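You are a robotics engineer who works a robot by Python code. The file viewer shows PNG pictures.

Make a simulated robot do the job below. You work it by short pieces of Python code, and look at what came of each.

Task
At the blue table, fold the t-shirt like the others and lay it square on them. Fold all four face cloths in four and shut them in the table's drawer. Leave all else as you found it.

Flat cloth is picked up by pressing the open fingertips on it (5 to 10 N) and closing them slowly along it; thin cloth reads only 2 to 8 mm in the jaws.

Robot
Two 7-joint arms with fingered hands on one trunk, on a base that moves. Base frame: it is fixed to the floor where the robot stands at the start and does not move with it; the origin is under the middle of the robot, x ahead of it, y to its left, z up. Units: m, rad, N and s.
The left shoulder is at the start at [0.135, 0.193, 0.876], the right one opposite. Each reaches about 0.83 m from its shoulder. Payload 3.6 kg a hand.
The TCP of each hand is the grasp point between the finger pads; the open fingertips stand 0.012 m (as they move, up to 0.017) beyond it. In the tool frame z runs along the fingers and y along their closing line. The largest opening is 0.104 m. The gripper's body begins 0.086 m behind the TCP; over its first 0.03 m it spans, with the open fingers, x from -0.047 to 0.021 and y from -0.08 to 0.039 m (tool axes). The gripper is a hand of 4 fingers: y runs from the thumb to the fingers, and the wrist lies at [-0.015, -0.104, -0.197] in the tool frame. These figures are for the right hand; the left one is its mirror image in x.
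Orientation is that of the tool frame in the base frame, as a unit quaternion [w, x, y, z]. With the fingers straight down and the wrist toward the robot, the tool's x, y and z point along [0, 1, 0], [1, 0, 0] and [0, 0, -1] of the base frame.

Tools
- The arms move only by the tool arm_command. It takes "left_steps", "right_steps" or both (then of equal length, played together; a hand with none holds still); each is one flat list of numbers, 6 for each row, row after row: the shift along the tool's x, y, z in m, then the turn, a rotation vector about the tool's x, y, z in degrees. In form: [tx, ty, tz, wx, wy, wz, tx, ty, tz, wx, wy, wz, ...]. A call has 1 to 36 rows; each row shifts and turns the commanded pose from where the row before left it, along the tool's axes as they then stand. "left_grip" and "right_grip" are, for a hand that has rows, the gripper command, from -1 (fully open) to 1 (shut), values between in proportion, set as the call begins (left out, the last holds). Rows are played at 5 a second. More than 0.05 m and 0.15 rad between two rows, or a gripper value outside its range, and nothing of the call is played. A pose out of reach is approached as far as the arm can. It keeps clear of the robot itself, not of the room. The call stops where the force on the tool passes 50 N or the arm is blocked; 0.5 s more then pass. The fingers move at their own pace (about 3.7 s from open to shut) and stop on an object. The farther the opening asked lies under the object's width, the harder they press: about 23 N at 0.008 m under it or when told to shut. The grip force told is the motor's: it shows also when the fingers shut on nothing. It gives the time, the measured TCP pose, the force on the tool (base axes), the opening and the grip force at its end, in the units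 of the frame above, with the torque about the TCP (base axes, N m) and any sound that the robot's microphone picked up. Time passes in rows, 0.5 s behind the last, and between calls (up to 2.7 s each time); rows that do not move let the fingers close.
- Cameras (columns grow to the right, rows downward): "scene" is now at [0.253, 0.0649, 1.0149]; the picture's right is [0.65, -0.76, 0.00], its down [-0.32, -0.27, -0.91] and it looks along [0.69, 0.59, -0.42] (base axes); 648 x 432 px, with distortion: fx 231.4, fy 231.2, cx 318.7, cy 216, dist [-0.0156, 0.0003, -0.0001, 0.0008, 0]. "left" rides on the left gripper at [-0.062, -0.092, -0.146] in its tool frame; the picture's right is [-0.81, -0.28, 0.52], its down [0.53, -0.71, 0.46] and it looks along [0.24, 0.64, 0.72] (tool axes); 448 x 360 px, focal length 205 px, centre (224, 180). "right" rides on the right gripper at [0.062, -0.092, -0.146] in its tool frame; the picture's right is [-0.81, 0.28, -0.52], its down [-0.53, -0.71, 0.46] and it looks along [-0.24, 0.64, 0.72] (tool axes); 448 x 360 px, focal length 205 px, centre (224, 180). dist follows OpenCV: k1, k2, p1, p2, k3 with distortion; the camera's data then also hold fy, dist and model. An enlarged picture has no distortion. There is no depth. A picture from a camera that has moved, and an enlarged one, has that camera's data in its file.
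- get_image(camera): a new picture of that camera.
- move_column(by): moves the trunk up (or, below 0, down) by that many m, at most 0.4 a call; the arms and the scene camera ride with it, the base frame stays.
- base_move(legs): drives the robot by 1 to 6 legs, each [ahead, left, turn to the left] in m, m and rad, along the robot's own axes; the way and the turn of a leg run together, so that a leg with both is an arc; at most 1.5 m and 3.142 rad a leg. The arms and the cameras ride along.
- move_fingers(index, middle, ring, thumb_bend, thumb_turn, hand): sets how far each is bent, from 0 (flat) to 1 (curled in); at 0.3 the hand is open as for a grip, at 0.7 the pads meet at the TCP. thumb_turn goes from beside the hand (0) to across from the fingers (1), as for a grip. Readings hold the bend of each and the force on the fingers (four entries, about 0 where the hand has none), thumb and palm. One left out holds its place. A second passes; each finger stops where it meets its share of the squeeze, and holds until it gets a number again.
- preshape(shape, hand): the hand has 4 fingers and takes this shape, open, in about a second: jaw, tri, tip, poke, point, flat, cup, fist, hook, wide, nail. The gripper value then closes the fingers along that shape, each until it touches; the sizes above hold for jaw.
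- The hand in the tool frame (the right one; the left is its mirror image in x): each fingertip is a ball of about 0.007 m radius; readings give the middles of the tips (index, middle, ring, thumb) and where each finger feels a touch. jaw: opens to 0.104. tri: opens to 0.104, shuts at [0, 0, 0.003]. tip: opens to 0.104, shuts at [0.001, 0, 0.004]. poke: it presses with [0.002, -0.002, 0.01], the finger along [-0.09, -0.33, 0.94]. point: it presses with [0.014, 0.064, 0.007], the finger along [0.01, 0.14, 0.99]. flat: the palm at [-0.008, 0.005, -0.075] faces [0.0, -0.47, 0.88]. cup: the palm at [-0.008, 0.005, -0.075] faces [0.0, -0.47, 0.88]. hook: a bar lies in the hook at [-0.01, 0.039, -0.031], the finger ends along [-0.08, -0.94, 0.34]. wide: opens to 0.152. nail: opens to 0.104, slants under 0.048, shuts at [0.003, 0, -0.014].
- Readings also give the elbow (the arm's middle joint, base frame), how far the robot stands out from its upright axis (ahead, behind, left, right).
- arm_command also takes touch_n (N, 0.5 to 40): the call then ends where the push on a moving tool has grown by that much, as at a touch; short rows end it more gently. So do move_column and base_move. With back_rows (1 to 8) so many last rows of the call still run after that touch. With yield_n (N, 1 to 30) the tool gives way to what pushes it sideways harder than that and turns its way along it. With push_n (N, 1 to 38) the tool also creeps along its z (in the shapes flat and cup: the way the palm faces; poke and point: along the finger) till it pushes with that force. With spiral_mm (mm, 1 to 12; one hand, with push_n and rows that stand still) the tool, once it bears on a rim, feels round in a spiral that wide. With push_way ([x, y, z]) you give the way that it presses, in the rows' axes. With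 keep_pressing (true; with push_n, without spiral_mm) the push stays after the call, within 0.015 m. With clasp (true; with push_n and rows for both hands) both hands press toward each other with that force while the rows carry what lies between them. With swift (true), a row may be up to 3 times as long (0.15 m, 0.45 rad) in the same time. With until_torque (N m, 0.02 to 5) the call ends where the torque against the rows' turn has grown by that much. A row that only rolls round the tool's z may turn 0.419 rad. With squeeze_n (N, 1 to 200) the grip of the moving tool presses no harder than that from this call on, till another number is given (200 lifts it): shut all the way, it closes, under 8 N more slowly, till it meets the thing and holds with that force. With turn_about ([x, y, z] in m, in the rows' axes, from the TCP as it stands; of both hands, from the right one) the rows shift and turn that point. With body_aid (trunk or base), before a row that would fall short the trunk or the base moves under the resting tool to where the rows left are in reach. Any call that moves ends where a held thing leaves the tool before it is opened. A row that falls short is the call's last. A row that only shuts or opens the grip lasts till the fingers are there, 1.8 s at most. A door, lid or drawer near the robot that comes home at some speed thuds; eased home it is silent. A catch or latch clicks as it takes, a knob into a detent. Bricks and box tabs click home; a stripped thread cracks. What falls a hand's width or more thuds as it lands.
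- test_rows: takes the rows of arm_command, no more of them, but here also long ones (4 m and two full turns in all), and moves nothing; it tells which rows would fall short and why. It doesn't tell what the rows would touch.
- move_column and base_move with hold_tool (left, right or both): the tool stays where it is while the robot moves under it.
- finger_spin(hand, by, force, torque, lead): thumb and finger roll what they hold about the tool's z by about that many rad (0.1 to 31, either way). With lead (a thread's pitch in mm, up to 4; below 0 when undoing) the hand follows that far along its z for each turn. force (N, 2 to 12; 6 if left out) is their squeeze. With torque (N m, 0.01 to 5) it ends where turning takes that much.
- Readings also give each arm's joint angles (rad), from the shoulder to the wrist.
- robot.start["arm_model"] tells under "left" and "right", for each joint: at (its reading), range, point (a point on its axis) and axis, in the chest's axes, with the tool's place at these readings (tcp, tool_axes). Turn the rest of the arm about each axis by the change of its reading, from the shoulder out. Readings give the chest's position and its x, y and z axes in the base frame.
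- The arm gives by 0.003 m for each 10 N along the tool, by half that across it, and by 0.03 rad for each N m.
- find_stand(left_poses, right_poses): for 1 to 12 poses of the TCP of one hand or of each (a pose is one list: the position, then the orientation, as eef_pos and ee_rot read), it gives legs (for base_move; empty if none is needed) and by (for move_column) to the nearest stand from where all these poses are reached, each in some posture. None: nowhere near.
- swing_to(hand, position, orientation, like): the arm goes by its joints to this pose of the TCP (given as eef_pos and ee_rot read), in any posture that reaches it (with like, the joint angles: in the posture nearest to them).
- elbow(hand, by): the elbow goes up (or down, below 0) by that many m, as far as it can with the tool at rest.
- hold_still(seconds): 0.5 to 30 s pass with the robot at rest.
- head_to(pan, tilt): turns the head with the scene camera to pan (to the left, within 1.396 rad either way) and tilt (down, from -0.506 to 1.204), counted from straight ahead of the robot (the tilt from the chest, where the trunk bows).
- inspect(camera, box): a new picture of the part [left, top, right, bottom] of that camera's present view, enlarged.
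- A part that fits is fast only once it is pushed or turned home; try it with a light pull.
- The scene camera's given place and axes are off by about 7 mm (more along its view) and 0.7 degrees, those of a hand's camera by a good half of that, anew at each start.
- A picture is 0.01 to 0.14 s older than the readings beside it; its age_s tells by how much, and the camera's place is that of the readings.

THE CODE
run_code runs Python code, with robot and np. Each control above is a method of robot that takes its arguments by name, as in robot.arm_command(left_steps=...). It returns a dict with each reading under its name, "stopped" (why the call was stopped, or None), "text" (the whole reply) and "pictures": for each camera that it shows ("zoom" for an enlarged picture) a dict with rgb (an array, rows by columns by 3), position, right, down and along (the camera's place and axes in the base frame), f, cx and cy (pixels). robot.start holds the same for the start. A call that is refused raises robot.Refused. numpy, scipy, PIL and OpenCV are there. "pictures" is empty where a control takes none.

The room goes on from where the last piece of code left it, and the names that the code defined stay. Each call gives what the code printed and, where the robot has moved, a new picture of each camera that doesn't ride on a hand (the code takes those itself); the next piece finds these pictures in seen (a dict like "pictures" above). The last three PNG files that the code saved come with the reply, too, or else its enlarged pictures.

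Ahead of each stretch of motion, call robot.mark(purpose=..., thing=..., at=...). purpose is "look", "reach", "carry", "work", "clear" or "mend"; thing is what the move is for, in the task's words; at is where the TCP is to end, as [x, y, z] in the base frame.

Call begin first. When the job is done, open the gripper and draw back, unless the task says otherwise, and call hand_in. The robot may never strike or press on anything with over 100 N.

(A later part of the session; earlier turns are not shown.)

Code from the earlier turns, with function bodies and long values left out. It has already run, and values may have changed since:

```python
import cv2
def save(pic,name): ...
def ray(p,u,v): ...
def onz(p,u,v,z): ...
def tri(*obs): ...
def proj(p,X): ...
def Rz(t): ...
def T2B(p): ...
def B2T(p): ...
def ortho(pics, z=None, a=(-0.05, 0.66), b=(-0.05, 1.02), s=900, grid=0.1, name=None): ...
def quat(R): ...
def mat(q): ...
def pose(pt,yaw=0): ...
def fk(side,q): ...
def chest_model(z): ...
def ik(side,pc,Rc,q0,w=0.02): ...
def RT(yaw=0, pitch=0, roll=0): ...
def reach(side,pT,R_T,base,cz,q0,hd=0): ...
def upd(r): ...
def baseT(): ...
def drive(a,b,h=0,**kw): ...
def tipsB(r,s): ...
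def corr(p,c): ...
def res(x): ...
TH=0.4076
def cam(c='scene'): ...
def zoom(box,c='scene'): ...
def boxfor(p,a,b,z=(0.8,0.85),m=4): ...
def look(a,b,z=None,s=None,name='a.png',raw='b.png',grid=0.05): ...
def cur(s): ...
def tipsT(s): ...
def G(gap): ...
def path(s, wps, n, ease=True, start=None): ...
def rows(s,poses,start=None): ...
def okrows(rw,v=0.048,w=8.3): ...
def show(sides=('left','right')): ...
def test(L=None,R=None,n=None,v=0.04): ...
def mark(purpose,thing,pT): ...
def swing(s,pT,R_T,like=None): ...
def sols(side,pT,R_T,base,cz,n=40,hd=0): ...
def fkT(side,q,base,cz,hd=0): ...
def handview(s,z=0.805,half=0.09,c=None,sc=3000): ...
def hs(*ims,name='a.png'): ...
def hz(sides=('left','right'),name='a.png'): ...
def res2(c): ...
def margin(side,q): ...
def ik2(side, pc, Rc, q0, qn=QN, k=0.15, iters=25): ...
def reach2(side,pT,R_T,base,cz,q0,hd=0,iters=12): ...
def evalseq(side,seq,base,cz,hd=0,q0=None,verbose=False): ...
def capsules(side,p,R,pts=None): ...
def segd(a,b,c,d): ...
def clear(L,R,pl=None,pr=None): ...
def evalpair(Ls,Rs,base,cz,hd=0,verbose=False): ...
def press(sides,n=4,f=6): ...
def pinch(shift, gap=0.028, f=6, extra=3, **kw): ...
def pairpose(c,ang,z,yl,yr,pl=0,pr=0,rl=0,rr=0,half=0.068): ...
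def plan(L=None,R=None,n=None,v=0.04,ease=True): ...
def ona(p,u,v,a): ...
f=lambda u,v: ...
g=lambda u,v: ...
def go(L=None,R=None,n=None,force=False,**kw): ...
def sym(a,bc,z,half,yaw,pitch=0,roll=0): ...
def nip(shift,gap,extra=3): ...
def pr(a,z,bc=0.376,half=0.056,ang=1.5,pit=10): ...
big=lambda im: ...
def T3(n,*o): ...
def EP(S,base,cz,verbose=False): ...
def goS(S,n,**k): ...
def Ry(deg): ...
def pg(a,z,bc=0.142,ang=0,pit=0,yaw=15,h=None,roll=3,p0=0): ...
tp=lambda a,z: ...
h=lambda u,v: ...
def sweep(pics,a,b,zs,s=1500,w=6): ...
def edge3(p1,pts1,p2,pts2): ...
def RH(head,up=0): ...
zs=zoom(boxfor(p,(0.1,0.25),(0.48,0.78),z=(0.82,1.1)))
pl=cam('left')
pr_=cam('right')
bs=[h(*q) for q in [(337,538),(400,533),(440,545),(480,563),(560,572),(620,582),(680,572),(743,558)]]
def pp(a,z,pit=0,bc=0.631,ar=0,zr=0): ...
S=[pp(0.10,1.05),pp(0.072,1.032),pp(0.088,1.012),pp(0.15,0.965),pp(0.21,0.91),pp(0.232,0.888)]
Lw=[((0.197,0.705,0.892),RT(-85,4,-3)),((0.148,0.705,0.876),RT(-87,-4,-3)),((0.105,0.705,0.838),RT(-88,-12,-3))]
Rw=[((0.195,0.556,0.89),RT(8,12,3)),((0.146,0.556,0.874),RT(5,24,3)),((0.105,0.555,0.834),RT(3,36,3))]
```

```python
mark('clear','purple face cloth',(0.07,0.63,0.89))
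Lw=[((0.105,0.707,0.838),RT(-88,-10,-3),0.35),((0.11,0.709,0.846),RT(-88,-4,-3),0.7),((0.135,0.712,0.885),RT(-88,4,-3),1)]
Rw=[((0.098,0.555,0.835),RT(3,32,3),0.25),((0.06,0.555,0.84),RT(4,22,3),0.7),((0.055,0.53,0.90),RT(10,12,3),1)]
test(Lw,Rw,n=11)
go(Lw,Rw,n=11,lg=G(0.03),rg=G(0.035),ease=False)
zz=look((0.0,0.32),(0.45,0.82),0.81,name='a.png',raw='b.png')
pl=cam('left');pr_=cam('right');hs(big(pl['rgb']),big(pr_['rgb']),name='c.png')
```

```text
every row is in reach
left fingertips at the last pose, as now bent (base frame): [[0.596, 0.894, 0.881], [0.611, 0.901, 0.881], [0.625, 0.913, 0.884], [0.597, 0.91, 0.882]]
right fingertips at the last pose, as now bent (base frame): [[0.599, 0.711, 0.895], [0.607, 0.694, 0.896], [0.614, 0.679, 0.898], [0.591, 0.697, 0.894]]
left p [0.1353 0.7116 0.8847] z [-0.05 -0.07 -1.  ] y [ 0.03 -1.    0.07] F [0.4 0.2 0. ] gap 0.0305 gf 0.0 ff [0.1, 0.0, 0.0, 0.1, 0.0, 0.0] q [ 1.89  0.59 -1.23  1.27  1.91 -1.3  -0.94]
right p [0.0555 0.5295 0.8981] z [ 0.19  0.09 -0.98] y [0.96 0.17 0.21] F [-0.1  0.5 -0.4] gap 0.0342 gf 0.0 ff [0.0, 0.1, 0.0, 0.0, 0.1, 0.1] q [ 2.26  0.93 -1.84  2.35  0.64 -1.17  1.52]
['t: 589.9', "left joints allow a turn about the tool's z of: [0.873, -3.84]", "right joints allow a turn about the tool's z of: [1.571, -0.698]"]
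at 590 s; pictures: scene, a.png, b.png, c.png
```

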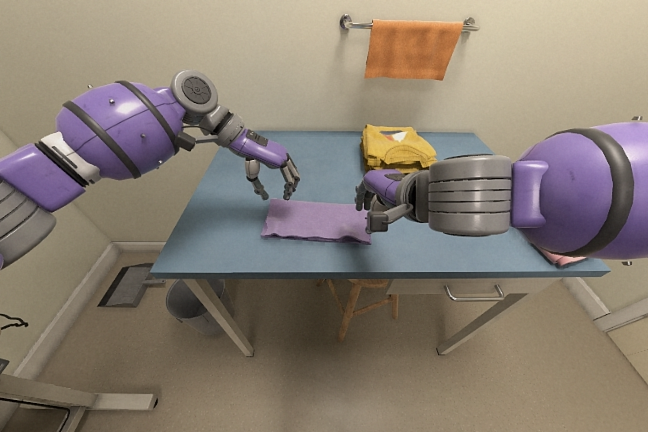

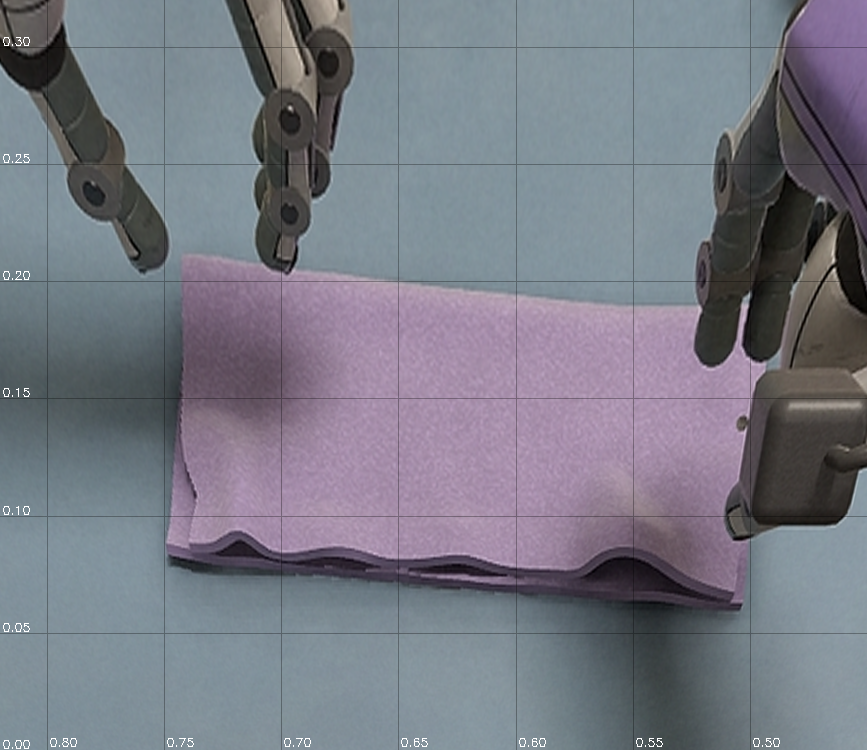

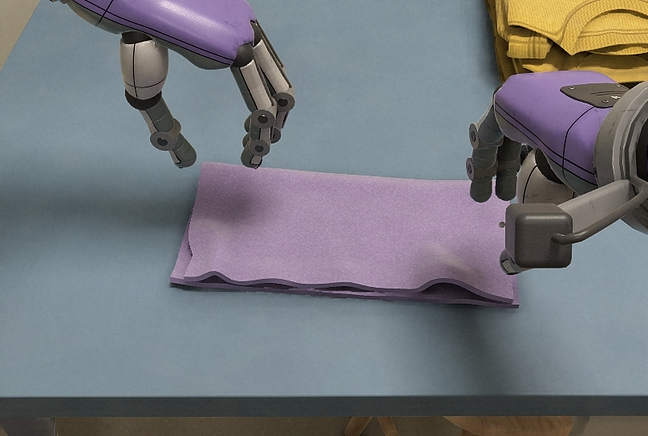

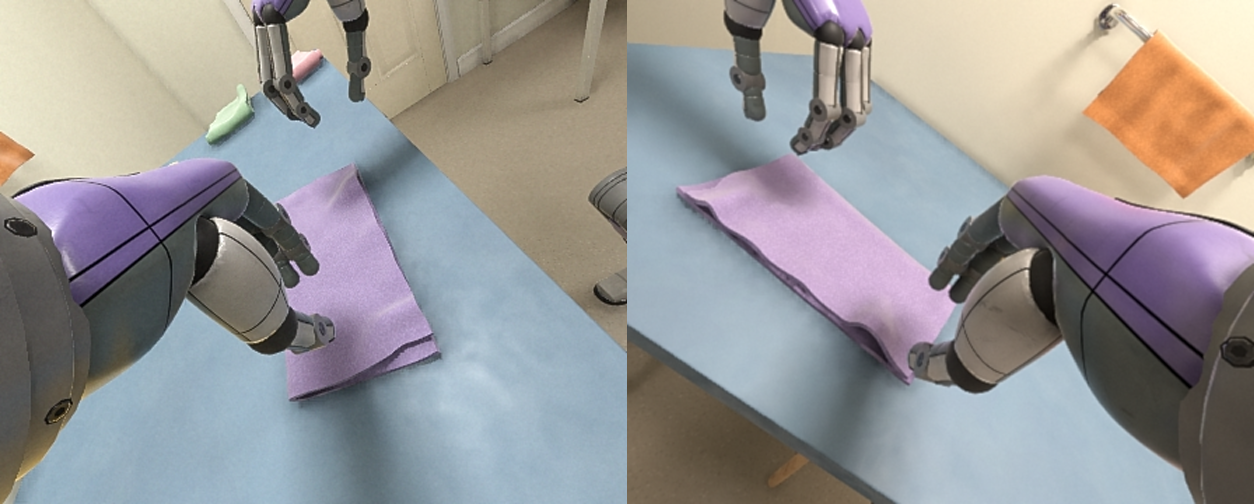

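```python
mark('reach','purple face cloth',(0.141,0.715,0.82))
drive(-0.385,0.625)
R0=RT(-95,6,-3)
Rw=[((0.14,0.47,0.94),RT(14,8,3)),((0.19,0.37,0.98),RT(15,5,3))]
go([((0.148,0.714,0.853),R0),((0.142,0.715,0.826),R0)],Rw,n=8,rg=G(0.03))
o=handview('left',0.81,0.07,sc=4000);save({'rgb':o},'a.png')
```

```text
base [-0.382   0.6241  0.0014]
left p [0.1424 0.7151 0.8258] z [-0.06 -0.1  -0.99] y [-0.08 -0.99  0.11] F [0.4 0.2 0.4] gap 0.0305 gf 0.0 ff [0.0, 0.0, 0.1, 0.1, 0.0, 0.1] q [ 1.73  0.7  -1.23  1.44  1.93 -1.23 -1.07]
right p [0.1902 0.3705 0.98  ] z [ 0.07  0.08 -0.99] y [0.96 0.26 0.09] F [-0.4  0.7  0.1] gap 0.0315 gf 0.0 ff [0.0, 0.0, 0.0, 0.0, 0.0, 0.0] q [ 2.48  1.17 -1.8   1.86  1.44 -0.94  0.52]
['t: 594.1', "left joints allow a turn about the tool's z of: [2.094, -3.665]", "right joints allow a turn about the tool's z of: [2.967, -2.269]"]
at 594 s; pictures: scene, a.png
```

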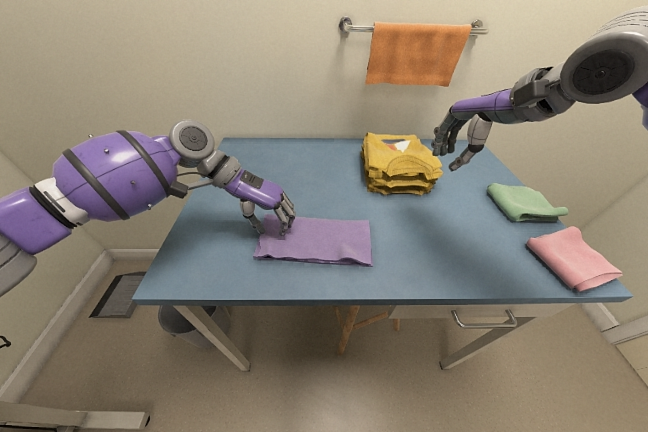

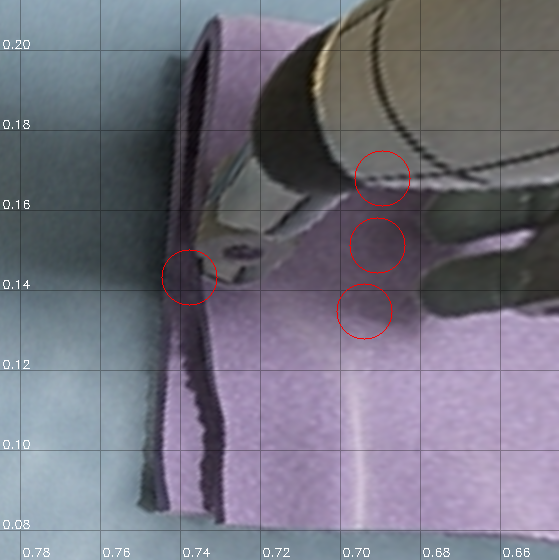

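```python
go([((0.142,0.712,0.822),R0)],None,n=1,quiet=True)
press(['left'],5,8)
pinch({'left':1},gap=0.03,f=8)
mark('work','purple face cloth',(0.127,0.555,0.856))
def arc(b,z,pit): return ((0.142+(b-0.712)*0.086,b,z),RT(-95,pit,-3))
Wl=[arc(0.689,0.85,2),arc(0.661,0.880,-5),arc(0.622,0.893,-17),arc(0.585,0.884,-33),arc(0.556,0.857,-52)]
test(Wl,None,n=15)
go(Wl,None,n=15)
zz=look((0.0,0.32),(0.45,0.82),0.81,name='a.png',raw='b.png');hz(name='c.png')
```

```text
left p [0.1412 0.7118 0.8177] z [-0.06 -0.1  -0.99] y [-0.09 -0.99  0.1 ] F [0.6 1.8 8.2] gap 0.0308 gf 0.1 ff [0.1, 0.0, 0.0, 0.0, 0.1, 0.0] q [ 1.72  0.68 -1.23  1.42  1.92 -1.23 -1.08]
['t: 596.0', "left joints allow a turn about the tool's z of: [2.094, -3.665]"]
left p [0.14   0.6961 0.8179] z [-0.06 -0.1  -0.99] y [-0.09 -0.99  0.11] F [-0.2  1.3  7.4] gap 0.0 gf 22.9 ff [0.0, 0.0, 0.1, 0.1, 0.1, 0.1] q [ 1.72  0.66 -1.24  1.43  1.91 -1.22 -1.05]
['t: 598.3', "left joints allow a turn about the tool's z of: [2.094, -3.665]"]
every row is in reach
left fingertips at the last pose, as now bent (base frame): [[0.647, 0.754, 0.849], [0.665, 0.761, 0.848], [0.68, 0.766, 0.852], [0.651, 0.766, 0.861]]
left p [0.1273 0.556  0.8532] z [ 0.02  0.79 -0.61] y [-0.05 -0.61 -0.79] F [ 0.3 -0.   0.2] gap 0.0 gf 22.9 ff [0.0, 0.0, 0.0, 0.0, 0.0, 0.0] q [ 2.09 -0.27 -1.68  0.83  1.5  -1.71 -0.52]
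['t: 601.8', "left joints allow a turn about the tool's z of: [0.175, -1.571]"]
at 602 s; pictures: scene, a.png, b.png, c.png
```

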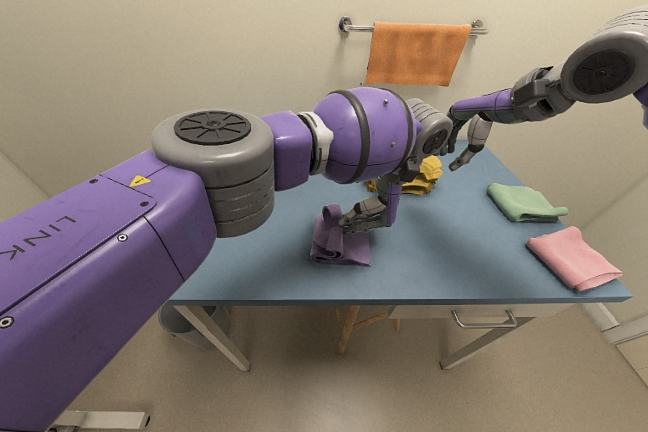

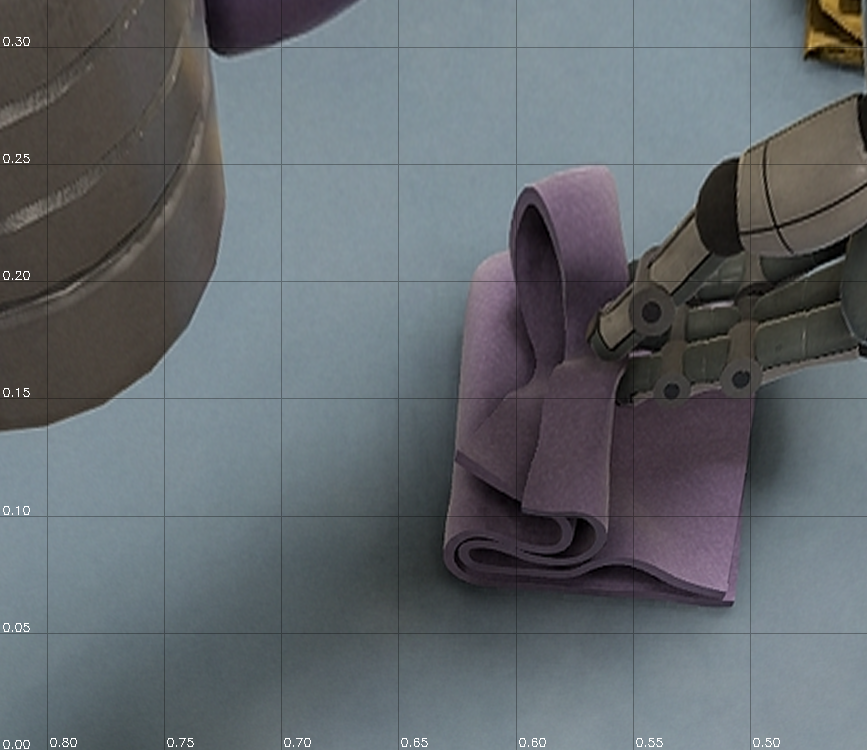

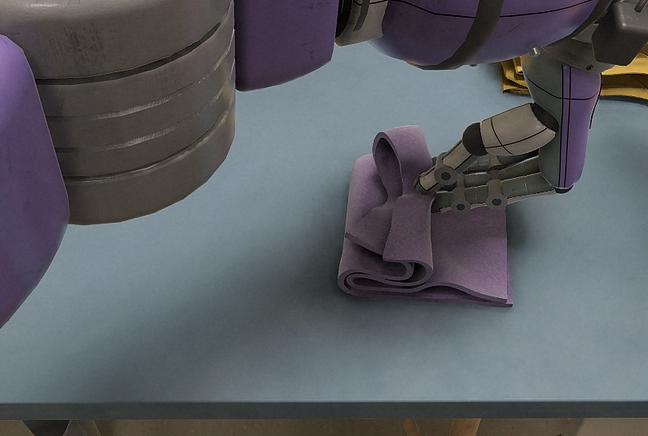

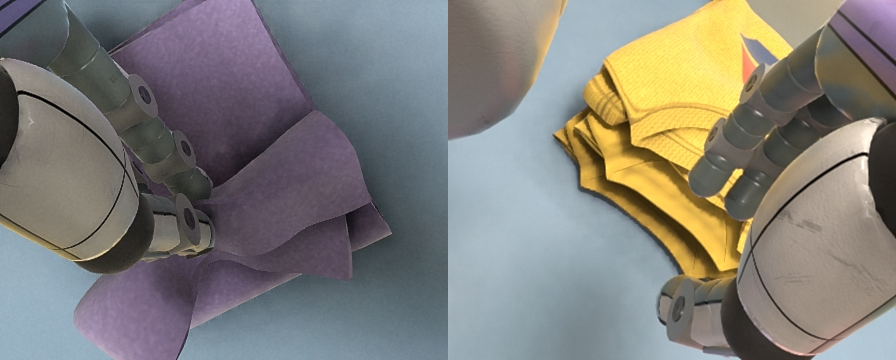

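```python
mark('clear','purple face cloth',(0.125,0.49,0.9))
go([arc(0.55,0.857,-53),arc(0.533,0.858,-44),arc(0.503,0.857,-30),arc(0.482,0.862,-20),((0.125,0.485,0.90),RT(-88,-10,-3))],None,n=11,lg=G(0.035),ease=False)
zz=look((0.0,0.32),(0.4,0.77),0.82,name='a.png',raw='b.png')
pl=cam('left');pr_=cam('right');hs(big(pl['rgb']),big(pr_['rgb']),name='c.png')
```

```text
left p [0.1253 0.4847 0.9005] z [-0.06  0.18 -0.98] y [ 0.03 -0.98 -0.18] F [0.1 0.2 0.1] gap 0.0359 gf 0.1 ff [0.1, 0.0, 0.0, 0.0, 0.0, 0.0] q [ 2.05  0.05 -1.41  1.23  1.65 -1.27 -0.37]
['t: 604.4', "left joints allow a turn about the tool's z of: [0.698, -1.92]"]
at 604 s; pictures: scene, a.png, b.png, c.png
```

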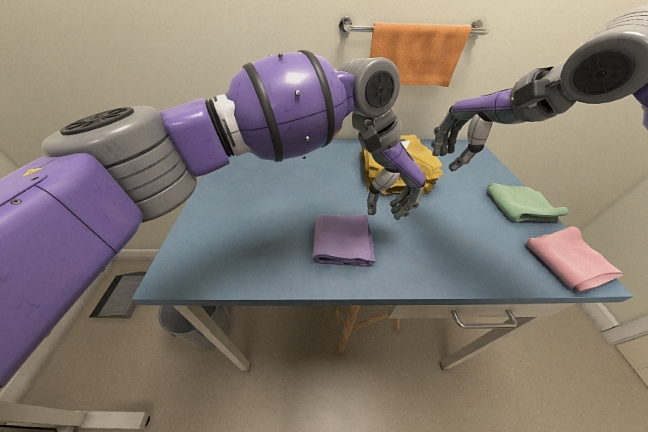

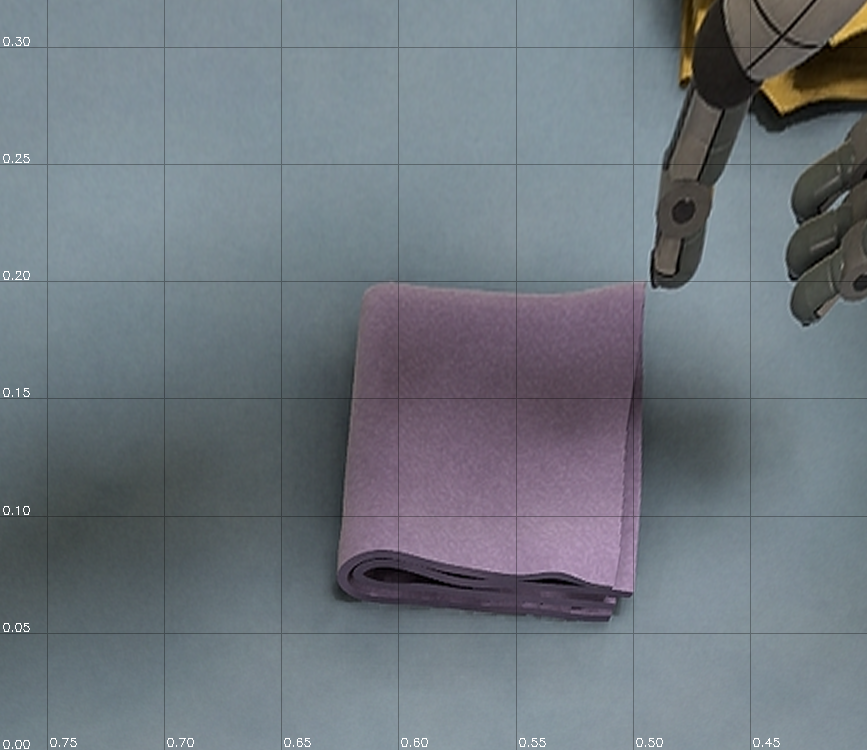

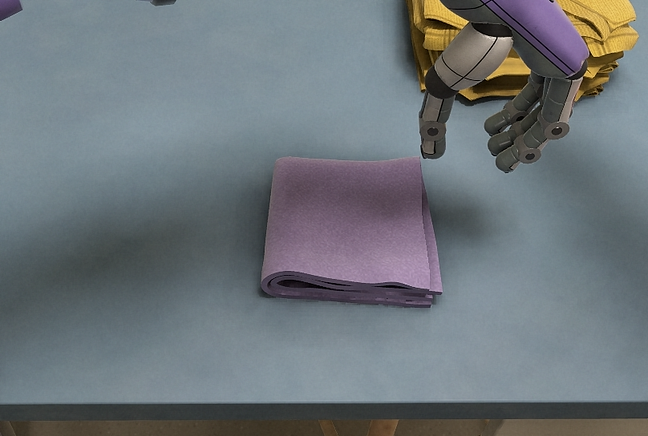

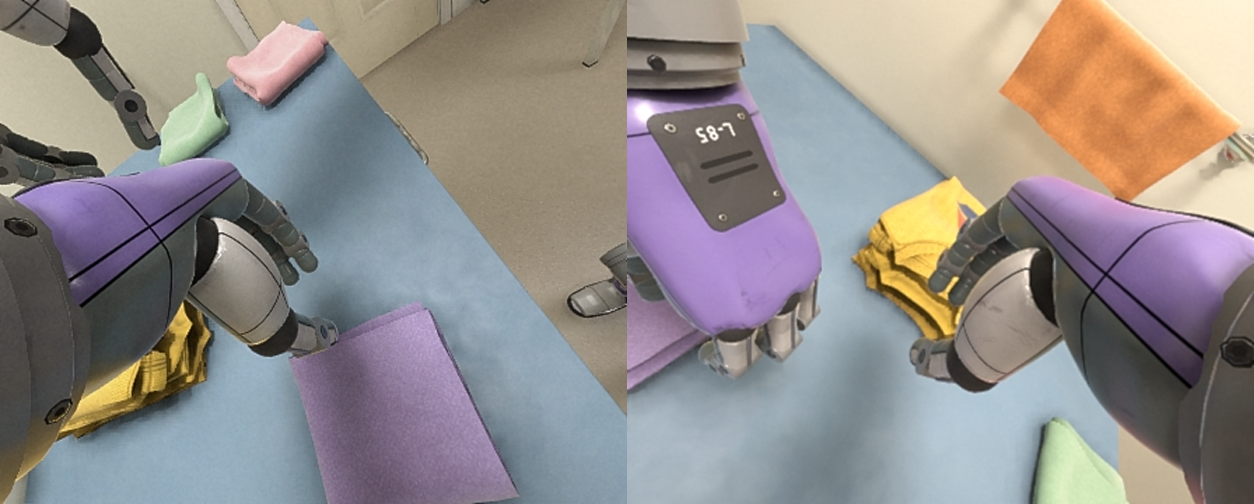

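```python
def HS(side,head,down=0,sup=0):
    # handshake pose: fingers point inward by head deg, tilted down; sup>0 tips the index side away from the robot
    c,s=np.cos(np.radians(head)),np.sin(np.radians(head));z=np.array([c,s,0.]);y=np.array([s,-c,0.]);x=np.cross(y,z)
    d=np.radians(down);z2=z*np.cos(d)-x*np.sin(d);x2=np.cross(y,z2)
    R=Ry(sup)@np.c_[x2,y,z2]
    if side=='left': M=np.diag([1,-1,1.]);R=M@R@np.diag([-1,1,1.])
    return R
print(HS('right',70,25).round(2),HS('left',70,25).round(2),np.linalg.det(HS('left',70,25)))
for hd_,dn in ((70,0),(70,20),(80,20),(80,30),(90,25),(60,25)):
    s1=[((0.53,0.265,1.025),HS('right',hd_,dn)),((0.33,0.265,1.16),HS('right',hd_,dn))]
    s2=[((0.06,0.24,1.04),HS('right',hd_,dn)),((0.21,0.24,0.91),HS('right',hd_,dn)),((0.08,0.24,0.855),HS('right',hd_,dn))]
    print(hd_,dn)
    evalseq('right',[(np.array(p),R) for p,R in s1],(-0.22,0.36),1.116,q0=[1.6,0.9,-1.3,1.7,2.4,0.3,0],verbose=True)
    evalseq('right',[(np.array(p),R) for p,R in s2],(-0.48,0.335),1.116,q0=[1.6,0.9,-1.3,1.7,2.4,0.3,0],verbose=True)
```

```text
[[ 0.14  0.94  0.31]
 [ 0.4  -0.34  0.85]
 [ 0.91  0.   -0.42]] [[-0.14  0.94  0.31]
 [ 0.4   0.34 -0.85]
 [-0.91  0.   -0.42]] 0.9999999999999999
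70 0
   right [0.53 0.26 1.02] m 0.69 [ 1.7   0.69 -1.19  1.31  2.17 -0.03  0.65] el [ 0.1  -0.01  1.01] wr [0.36 0.12 1.01]
   right [0.33 0.26 1.16] m 0.03 [ 2.94  1.11 -2.4   2.26  2.83  0.47  0.59] el [-0.01 -0.1   1.21] wr [0.17 0.11 1.14]
   right [0.06 0.24 1.04] m 0.24 [ 1.93  1.23 -1.69  2.27  2.6   0.51  0.36] el [-0.27 -0.14  1.08] wr [-0.11  0.09  1.02]
   right [0.21 0.24 0.91] m 1.08 [ 1.57  0.79 -1.43  1.43  1.55  0.3   1.27] el [-0.19 -0.06  0.99] wr [0.04 0.09 0.9 ]
   right [0.08 0.24 0.86] m 0.68 [ 1.4   1.   -1.58  1.83  1.77  0.59  0.9 ] el [-0.25 -0.1   0.98] wr [-0.09  0.09  0.84]
70 20
   right [0.53 0.26 1.02] m 0.43 [ 2.38  0.66 -2.13  1.35  2.41  0.05  0.83] el [ 0.12 -0.    1.16] wr [0.37 0.12 1.08]
   right [0.33 0.26 1.16] m -0.71 [ 2.94  0.95 -2.54  2.27  2.83  0.65  0.5 ] el [ 0.01 -0.08  1.23] wr [0.17 0.14 1.11]
   right [0.06 0.24 1.04] m -0.41 [ 2.94  1.08 -2.54  2.2   2.83  0.24  0.35] el [-0.27 -0.13  1.21] wr [-0.08  0.07  1.11]
   right [0.21 0.24 0.91] m 0.36 [ 2.07  0.8  -1.98  1.56  2.5   0.26  0.48] el [-0.16 -0.06  1.09] wr [0.05 0.1  0.96]
   right [0.08 0.24 0.86] m 0.37 [ 1.81  1.05 -1.91  2.    2.49  0.53  0.22] el [-0.23 -0.11  1.05] wr [-0.08  0.1   0.91]
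80 20
   right [0.53 0.26 1.02] m 0.66 [ 1.99  0.68 -1.46  1.15  2.2  -0.38  0.59] el [ 0.12 -0.01  1.08] wr [0.39 0.1  1.08]
   right [0.33 0.26 1.16] m 0.43 [ 2.33  1.18 -1.47  2.08  1.41 -0.55  1.75] el [ 0.   -0.11  1.14] wr [0.19 0.1  1.21]
   right [0.06 0.24 1.04] m 0.05 [ 2.86  1.08 -2.52  2.19  2.76  0.22  0.37] el [-0.26 -0.12  1.2 ] wr [-0.08  0.07  1.09]
   right [0.21 0.24 0.91] m 0.87 [ 1.65  0.8  -1.31  1.4   1.99 -0.21  0.61] el [-0.18 -0.06  1.01] wr [0.07 0.07 0.96]
   right [0.08 0.24 0.86] m 0.63 [ 1.77  1.06 -1.81  1.89  2.1   0.25  0.55] el [-0.23 -0.12  1.04] wr [-0.06  0.07  0.91]
80 30
   right [0.53 0.26 1.02] m 0.75 [ 2.17  0.66 -1.69  1.15  2.11 -0.41  0.73] el [ 0.13 -0.    1.12] wr [0.4  0.11 1.11]
   right [0.33 0.26 1.16] m 0.48 [ 2.35  1.12 -1.38  2.04  1.47 -0.78  1.64] el [ 0.02 -0.1   1.15] wr [0.2  0.11 1.25]
   right [0.06 0.24 1.04] m -0.27 [ 2.94  1.01 -2.54  2.09  2.83  0.04  0.28] el [-0.26 -0.11  1.22] wr [-0.05  0.07  1.12]
   right [0.21 0.24 0.91] m 0.62 [ 2.11  0.78 -1.94  1.45  2.12 -0.05  0.73] el [-0.16 -0.06  1.1 ] wr [0.08 0.08 1.  ]
   right [0.08 0.24 0.86] m 0.31 [ 2.15  1.   -2.2   1.95  2.55  0.32  0.19] el [-0.21 -0.11  1.1 ] wr [-0.05  0.08  0.94]
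90 25
   right [0.53 0.26 1.02] m 0.52 [ 1.98  0.56 -1.32  0.87  2.29 -0.71  0.29] el [0.14 0.03 1.08] wr [0.43 0.08 1.09]
   right [0.33 0.26 1.16] m 0.59 [ 2.21  1.12 -1.3   1.92  1.81 -0.68  1.23] el [ 0.02 -0.1   1.13] wr [0.23 0.08 1.23]
   right [0.06 0.24 1.04] m 0.35 [ 2.62  1.15 -2.18  2.05  2.06 -0.15  0.92] el [-0.26 -0.13  1.17] wr [-0.04  0.05  1.11]
   right [0.21 0.24 0.91] m 0.65 [ 1.67  0.73 -1.23  1.23  2.21 -0.5   0.26] el [-0.16 -0.05  1.01] wr [0.11 0.05 0.98]
   right [0.08 0.24 0.86] m 0.73 [ 1.45  1.04 -1.31  1.78  2.01 -0.17  0.43] el [-0.25 -0.11  1.  ] wr [-0.02  0.06  0.93]
60 25
   right [0.53 0.26 1.02] m -0.07 [ 2.63  0.49 -2.54  1.45  2.83  0.27  0.75] el [0.12 0.04 1.23] wr [0.35 0.15 1.09]
   right [0.33 0.26 1.16] m -0.83 [ 2.94  0.95 -2.54  2.29  2.83  0.73  0.46] el [ 0.01 -0.08  1.23] wr [0.16 0.14 1.11]
   right [0.06 0.24 1.04] m -0.72 [ 2.94  1.07 -2.54  2.22  2.83  0.33  0.34] el [-0.27 -0.12  1.21] wr [-0.08  0.08  1.11]
   right [0.21 0.24 0.91] m 0.03 [ 2.41  0.61 -2.46  1.69  2.83  0.59  0.54] el [-0.14 -0.02  1.16] wr [0.03 0.13 0.98]
   right [0.08 0.24 0.86] m 0.08 [ 1.95  0.98 -2.05  2.12  2.78  0.84  0.04] el [-0.2  -0.1   1.06] wr [-0.1   0.13  0.92]
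at 604 s; pictures: none, as the robot has not moved
```

```python
RLo,RRo=HS('left',90,25),HS('right',90,25)
mark('reach','orange face cloth',(0.53,0.36,1.025))
Lw=[((0.17,0.64,0.97),RT(-45,0,-25)),((0.235,0.845,1.02),RLo)]
Rw=[((0.235,0.405,1.02),RRo)]
test(Lw,Rw,n=16)
go(Lw,Rw,n=16,lg=G(0.045),rg=G(0.045))
drive(-0.225,0.36)
show()
p=cam();zs=zoom(boxfor(p,(0.5,0.61),(0.14,0.58),z=(0.98,1.17)));save({'rgb':cv2.resize(zs['rgb'],None,fx=1.6,fy=1.6,interpolation=cv2.INTER_CUBIC)},'b.png')
pl=cam('left');pr_=cam('right');hs(big(pl['rgb']),big(pr_['rgb']),name='c.png')
```

```text
every row is in reach
left fingertips at the last pose, as now bent (base frame): [[0.663, 1.067, 1.023], [0.66, 1.074, 1.007], [0.656, 1.084, 0.994], [0.615, 1.05, 1.018]]
right fingertips at the last pose, as now bent (base frame): [[0.831, 0.674, 1.024], [0.834, 0.667, 1.009], [0.838, 0.659, 0.996], [0.791, 0.653, 1.019]]
left p [0.2343 0.8454 1.0189] z [ 0.   -0.91 -0.42] y [ 1.  0. -0.] F [-0.1 -0.2  0.4] gap 0.0445 gf 0.0 ff [0.0, 0.0, 0.1, 0.0, 0.0, 0.0] q [ 1.7   1.11 -0.99  1.48  2.21 -0.76  0.4 ]
right p [0.2352 0.405  1.0208] z [ 0.    0.9  -0.43] y [1. 0. 0.] F [-0.7  0.3 -0.7] gap 0.0441 gf 0.0 ff [0.0, 0.0, 0.0, 0.1, 0.0, 0.0] q [ 2.05  1.16 -1.49  1.48  2.51 -0.65  0.21]
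['t: 609.0', "left joints allow a turn about the tool's z of: [1.396, -1.92]", "right joints allow a turn about the tool's z of: [1.92, -1.396]"]
base [-0.2278  0.3644 -0.0036]
left p [0.3925 0.5773 1.0189] z [ 0.   -0.91 -0.42] y [ 1.  0. -0.] F [ 0.3 -0.1  0.2] gap 0.0445 gf 0.1 ff [0.1, 0.0, 0.0, 0.1, 0.0, 0.0] q [ 1.7   1.11 -0.99  1.48  2.2  -0.76  0.4 ]
right p [0.393  0.1377 1.0201] z [ 0.    0.91 -0.43] y [ 1. -0.  0.] F [-0.8  0.2 -0.6] gap 0.0441 gf 0.1 ff [0.0, 0.0, 0.1, 0.0, 0.0, 0.0] q [ 2.05  1.16 -1.49  1.48  2.51 -0.65  0.21]
['t: 612.1']
at 612 s; pictures: scene, b.png, c.png
```

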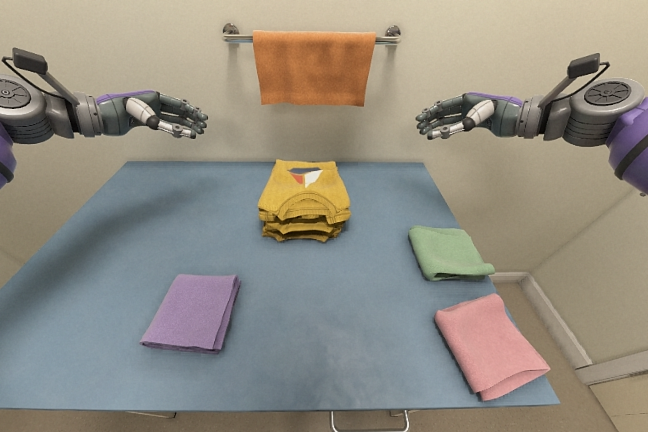

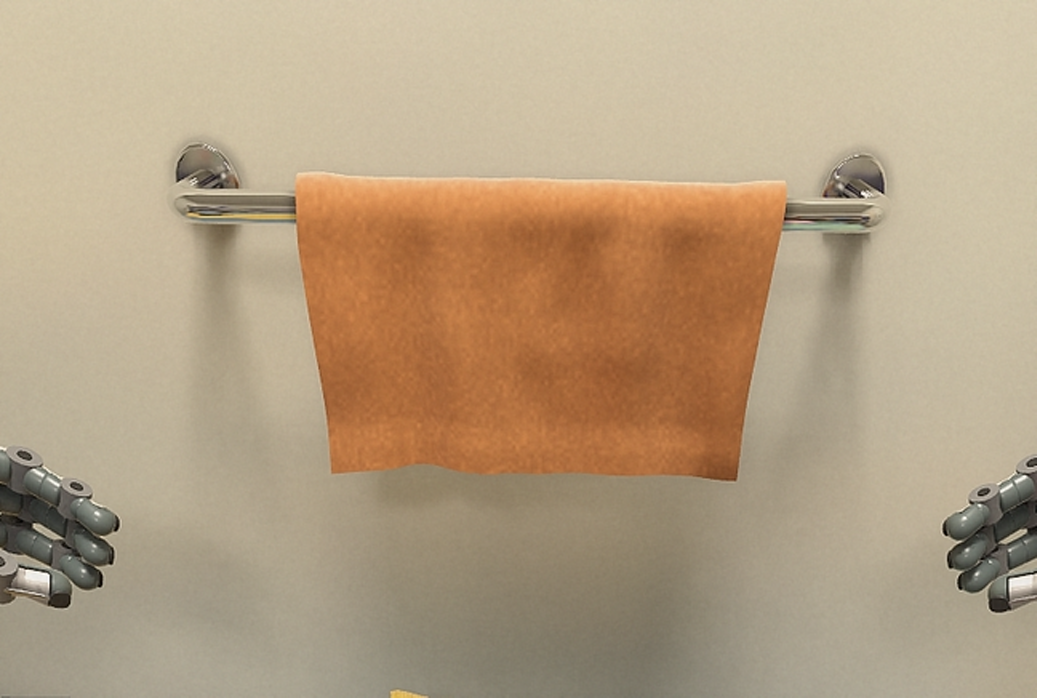

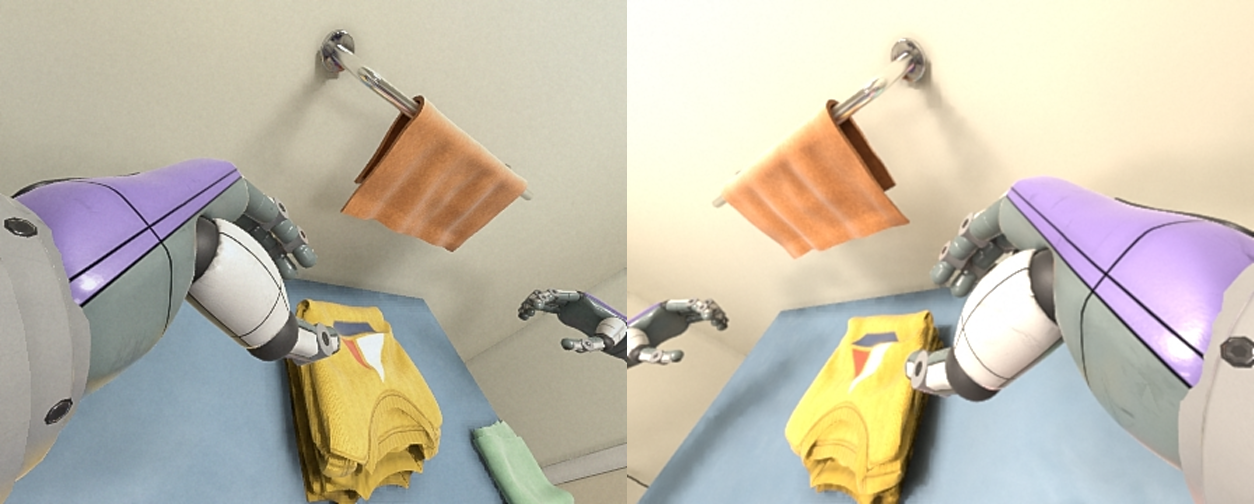

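```python
zl=zoom([220,15,390,190],'left');zr=zoom([55,20,225,195],'right')
hs(big(zl['rgb']),big(zr['rgb']),name='a.png')
```

```text
at 612 s; pictures: a.png
```

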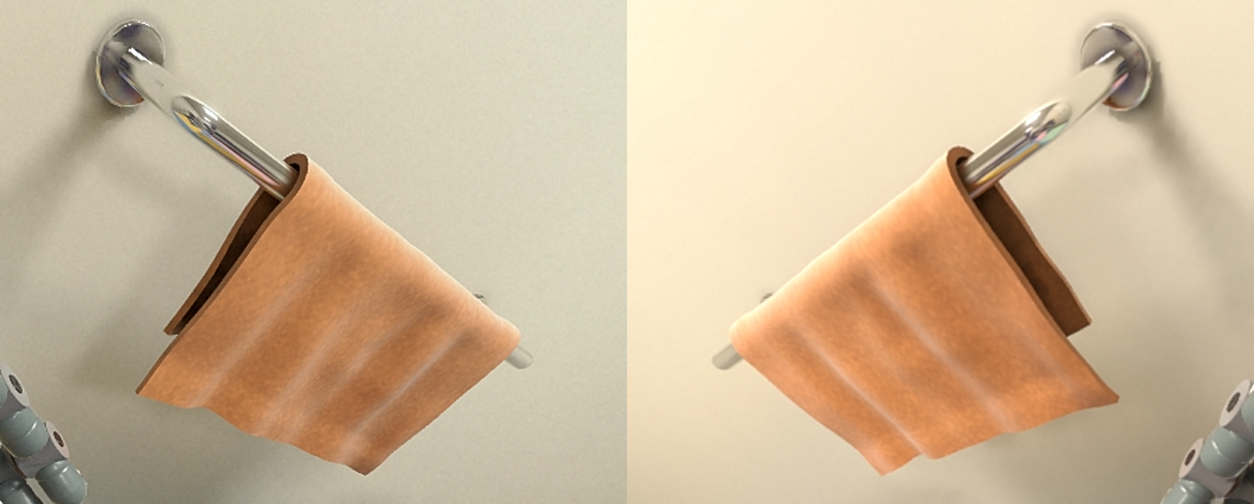

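```python
FL=T3('front L',(zs,*h(332,473)),(zl,*f(138,393)),(zr,*g(882,474)))
FR=T3('front R',(zs,*h(737,480)),(zl,*f(365,473)),(zr,*g(1118,402)))
T3('top L',(zs,*h(298,175)),(zl,*f(303,155)))
T3('top R',(zs,*h(786,183)),(zr,*g(952,149)))
T3('rose L',(zs,*h(206,170)),(zl,*f(131,63)))
T3('rose R',(zs,*h(855,180)),(zr,*g(1117,66)))
T3('rail end L',(zs,*h(180,203)),(zl,*f(195,118)),(zr,*g(717,362)))
T3('rail end R',(zs,*h(882,213)),(zl,*f(529,362)),(zr,*g(1047,122)))
def onb(p,u,v,b):
    o,d=ray(p,u,v);o=B2T(o);d=Rz(TH).T@d;return (o+d*(b-o[1])/d[1]).round(3)
print('back L',onb(zl,*f(166,331),FL[1]),'back R',onb(zr,*g(1088,322),FR[1]))
print('edge L',onb(zl,*f(165,355),FL[1]),onb(zl,*f(190,320),FL[1]),'edge R',onb(zr,*g(1090,365),FR[1]),onb(zr,*g(1062,330),FR[1]))
```

```text
front L [0.534 0.479 1.007] [0.0016, 0.0012, 0.0012]
front R [0.536 0.238 1.005] [0.0018, 0.0021, 0.0018]
top L [0.551 0.474 1.143] [0.0002, 0.0002]
top R [0.542 0.232 1.144] [0.0009, 0.0009]
rose L [0.622 0.539 1.133] [0.0027, 0.0027]
rose R [0.615 0.179 1.135] [0.0016, 0.0016]
rail end L [0.545 0.535 1.131] [0.0015, 0.0023, 0.0019]
rail end R [0.546 0.183 1.132] [0.0029, 0.0022, 0.0021]
back L [0.549 0.479 1.041] back R [0.554 0.238 1.046]
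edge L [0.538 0.479 1.033] [0.539 0.479 1.056] edge R [0.534 0.238 1.031] [0.534 0.238 1.055]
at 612 s; pictures: none, as the robot has not moved
```

```python
RLo,RRo=HS('left',90,21),HS('right',90,21)
Lw=[((0.49,0.55,1.03),RLo),((0.53,0.512,1.03),RLo),((0.534,0.457,1.020),RLo)]
Rw=[((0.49,0.166,1.03),RRo),((0.53,0.205,1.029),RRo),((0.534,0.260,1.019),RRo)]
test(Lw,Rw,n=12)
go(Lw,Rw,n=12,lg=G(0.036),rg=G(0.036))
p=cam();zs=zoom(boxfor(p,(0.5,0.61),(0.14,0.58),z=(0.98,1.17)));save({'rgb':cv2.resize(zs['rgb'],None,fx=1.6,fy=1.6,interpolation=cv2.INTER_CUBIC)},'b.png')
zl=zoom([170,120,330,290],'left');zr=zoom([120,120,280,290],'right')
hs(big(zl['rgb']),big(zr['rgb']),name='a.png')
```

```text
every row is in reach
left fingertips at the last pose, as now bent (base frame): [[1.096, 0.832, 1.025], [1.094, 0.838, 1.009], [1.09, 0.847, 0.994], [1.04, 0.811, 1.019]]
right fingertips at the last pose, as now bent (base frame): [[1.169, 0.661, 1.023], [1.172, 0.656, 1.007], [1.176, 0.648, 0.993], [1.115, 0.635, 1.018]]
left p [0.5338 0.4568 1.0197] z [-0.   -0.93 -0.36] y [ 1. -0.  0.] F [0.  0.1 0.4] gap 0.036 gf 0.0 ff [0.1, 0.1, 0.0, 0.0, 0.0, 0.0] q [ 1.91  0.45 -0.98  0.7   2.1  -0.85  0.24]
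right p [0.5337 0.2604 1.0187] z [-0.    0.93 -0.36] y [1. 0. 0.] F [-1.2  0.1 -0.8] gap 0.0351 gf 0.0 ff [0.0, 0.0, 0.1, 0.0, 0.1, 0.1] q [ 1.98  0.48 -1.23  0.7   2.36 -0.78  0.17]
['t: 615.0', "left joints allow a turn about the tool's z of: [0.349, -0.698]", "right joints allow a turn about the tool's z of: [0.698, -0.349]"]
at 615 s; pictures: scene, b.png, a.png
```

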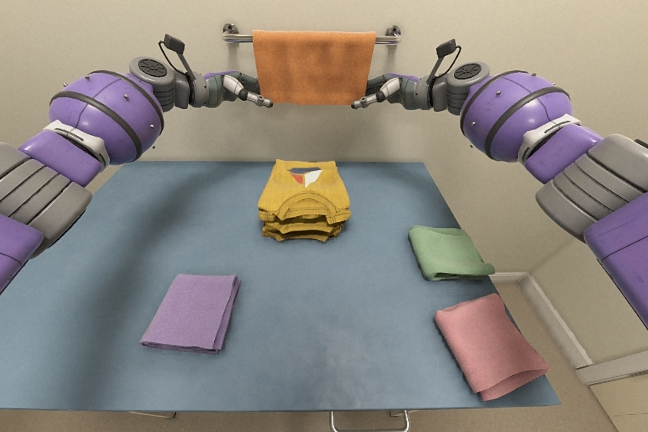

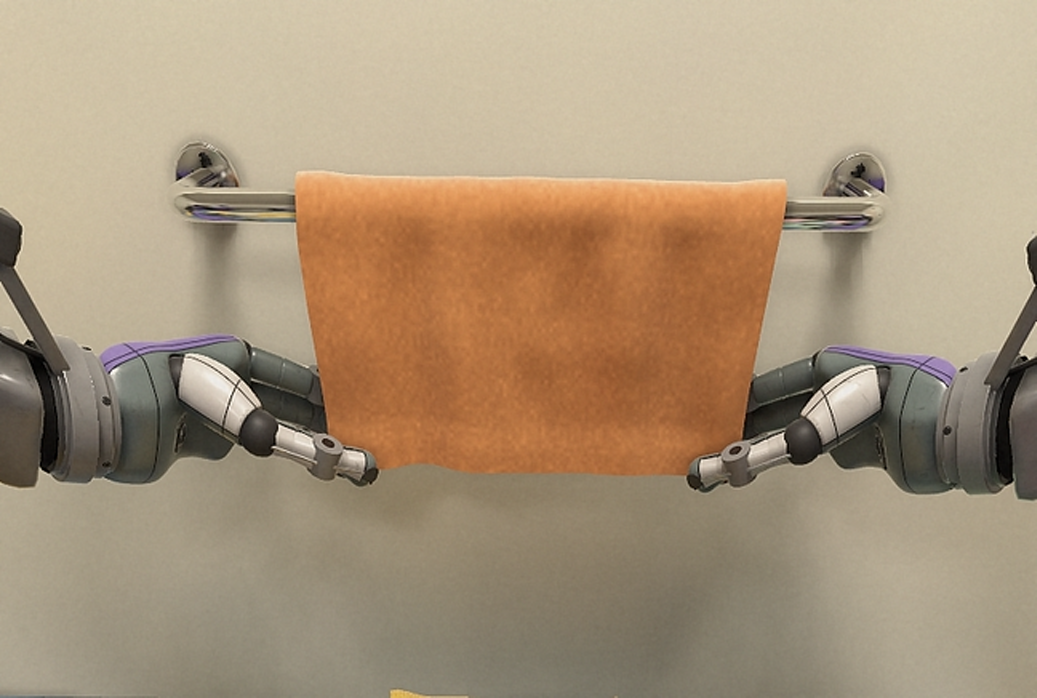

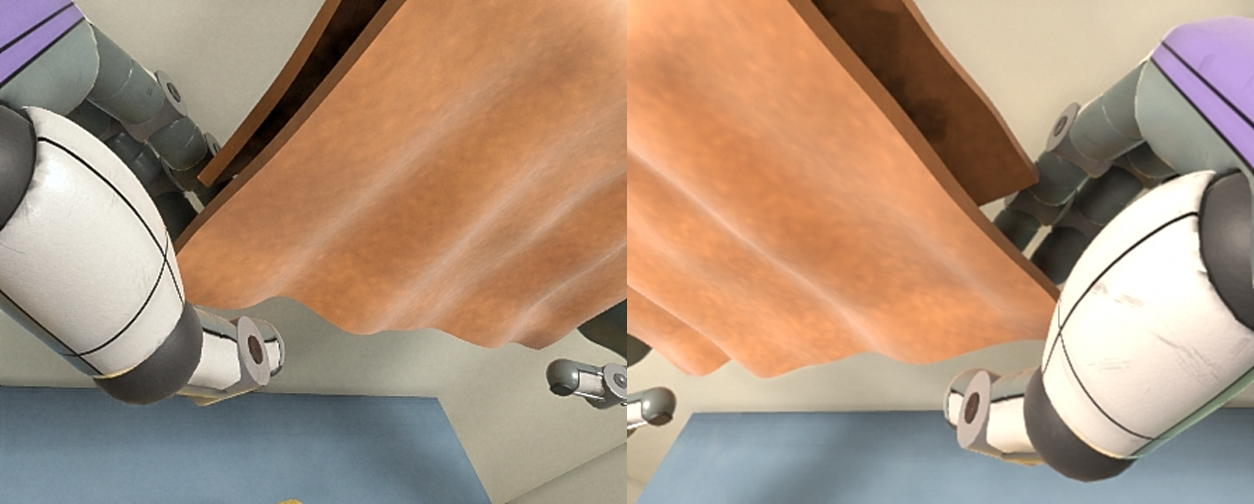

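```python
nip({'left':-0.2,'right':-0.2},0.036)
mark('carry','orange face cloth',(0.33,0.36,1.15))
go([((0.495,0.455,1.035),RLo),((0.455,0.454,1.075),RLo)],[((0.495,0.262,1.035),RRo),((0.455,0.263,1.075),RRo)],n=6)
p=cam();zs=zoom(boxfor(p,(0.42,0.61),(0.14,0.58),z=(0.98,1.17)));save({'rgb':cv2.resize(zs['rgb'],None,fx=1.6,fy=1.6,interpolation=cv2.INTER_CUBIC)},'b.png')
pl=cam('left');pr_=cam('right');hs(big(pl['rgb']),big(pr_['rgb']),name='c.png')
```

```text
left p [0.5297 0.4572 1.02  ] z [-0.   -0.93 -0.36] y [ 1. -0.  0.] F [0.1 0.1 0.3] gap 0.0 gf 22.3 ff [0.1, 0.1, 0.1, 0.0, 0.0, 0.0] q [ 1.91  0.48 -1.03  0.74  2.14 -0.82  0.25]
right p [0.5295 0.2598 1.0188] z [-0.    0.93 -0.36] y [1. 0. 0.] F [-1.1  0.2 -0.6] gap 0.0 gf 23.2 ff [0.0, 0.0, 0.0, 0.0, 0.1, 0.1] q [ 1.97  0.5  -1.23  0.75  2.35 -0.76  0.19]
['t: 619.5', "left joints allow a turn about the tool's z of: [0.349, -0.873]", "right joints allow a turn about the tool's z of: [0.873, -0.349]"]
left p [0.4552 0.4534 1.0749] z [ 0.   -0.93 -0.36] y [ 1.  0. -0.] F [ 0.2 -0.3  0.3] gap 0.0 gf 22.6 ff [0.0, 0.0, 0.0, 0.0, 0.1, 0.1] q [ 1.93  0.79 -1.13  1.35  1.99 -0.66  0.7 ]
right p [0.4547 0.2633 1.0745] z [-0.    0.93 -0.36] y [ 1.  0. -0.] F [-1.  -0.1 -1.1] gap 0.0 gf 23.5 ff [0.0, 0.0, 0.0, 0.0, 0.0, 0.1] q [ 2.1   0.82 -1.41  1.35  2.25 -0.55  0.58]
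['t: 621.2', "left joints allow a turn about the tool's z of: [1.222, -1.396]", "right joints allow a turn about the tool's z of: [1.396, -1.222]"]
at 622 s; pictures: scene, b.png, c.png
```

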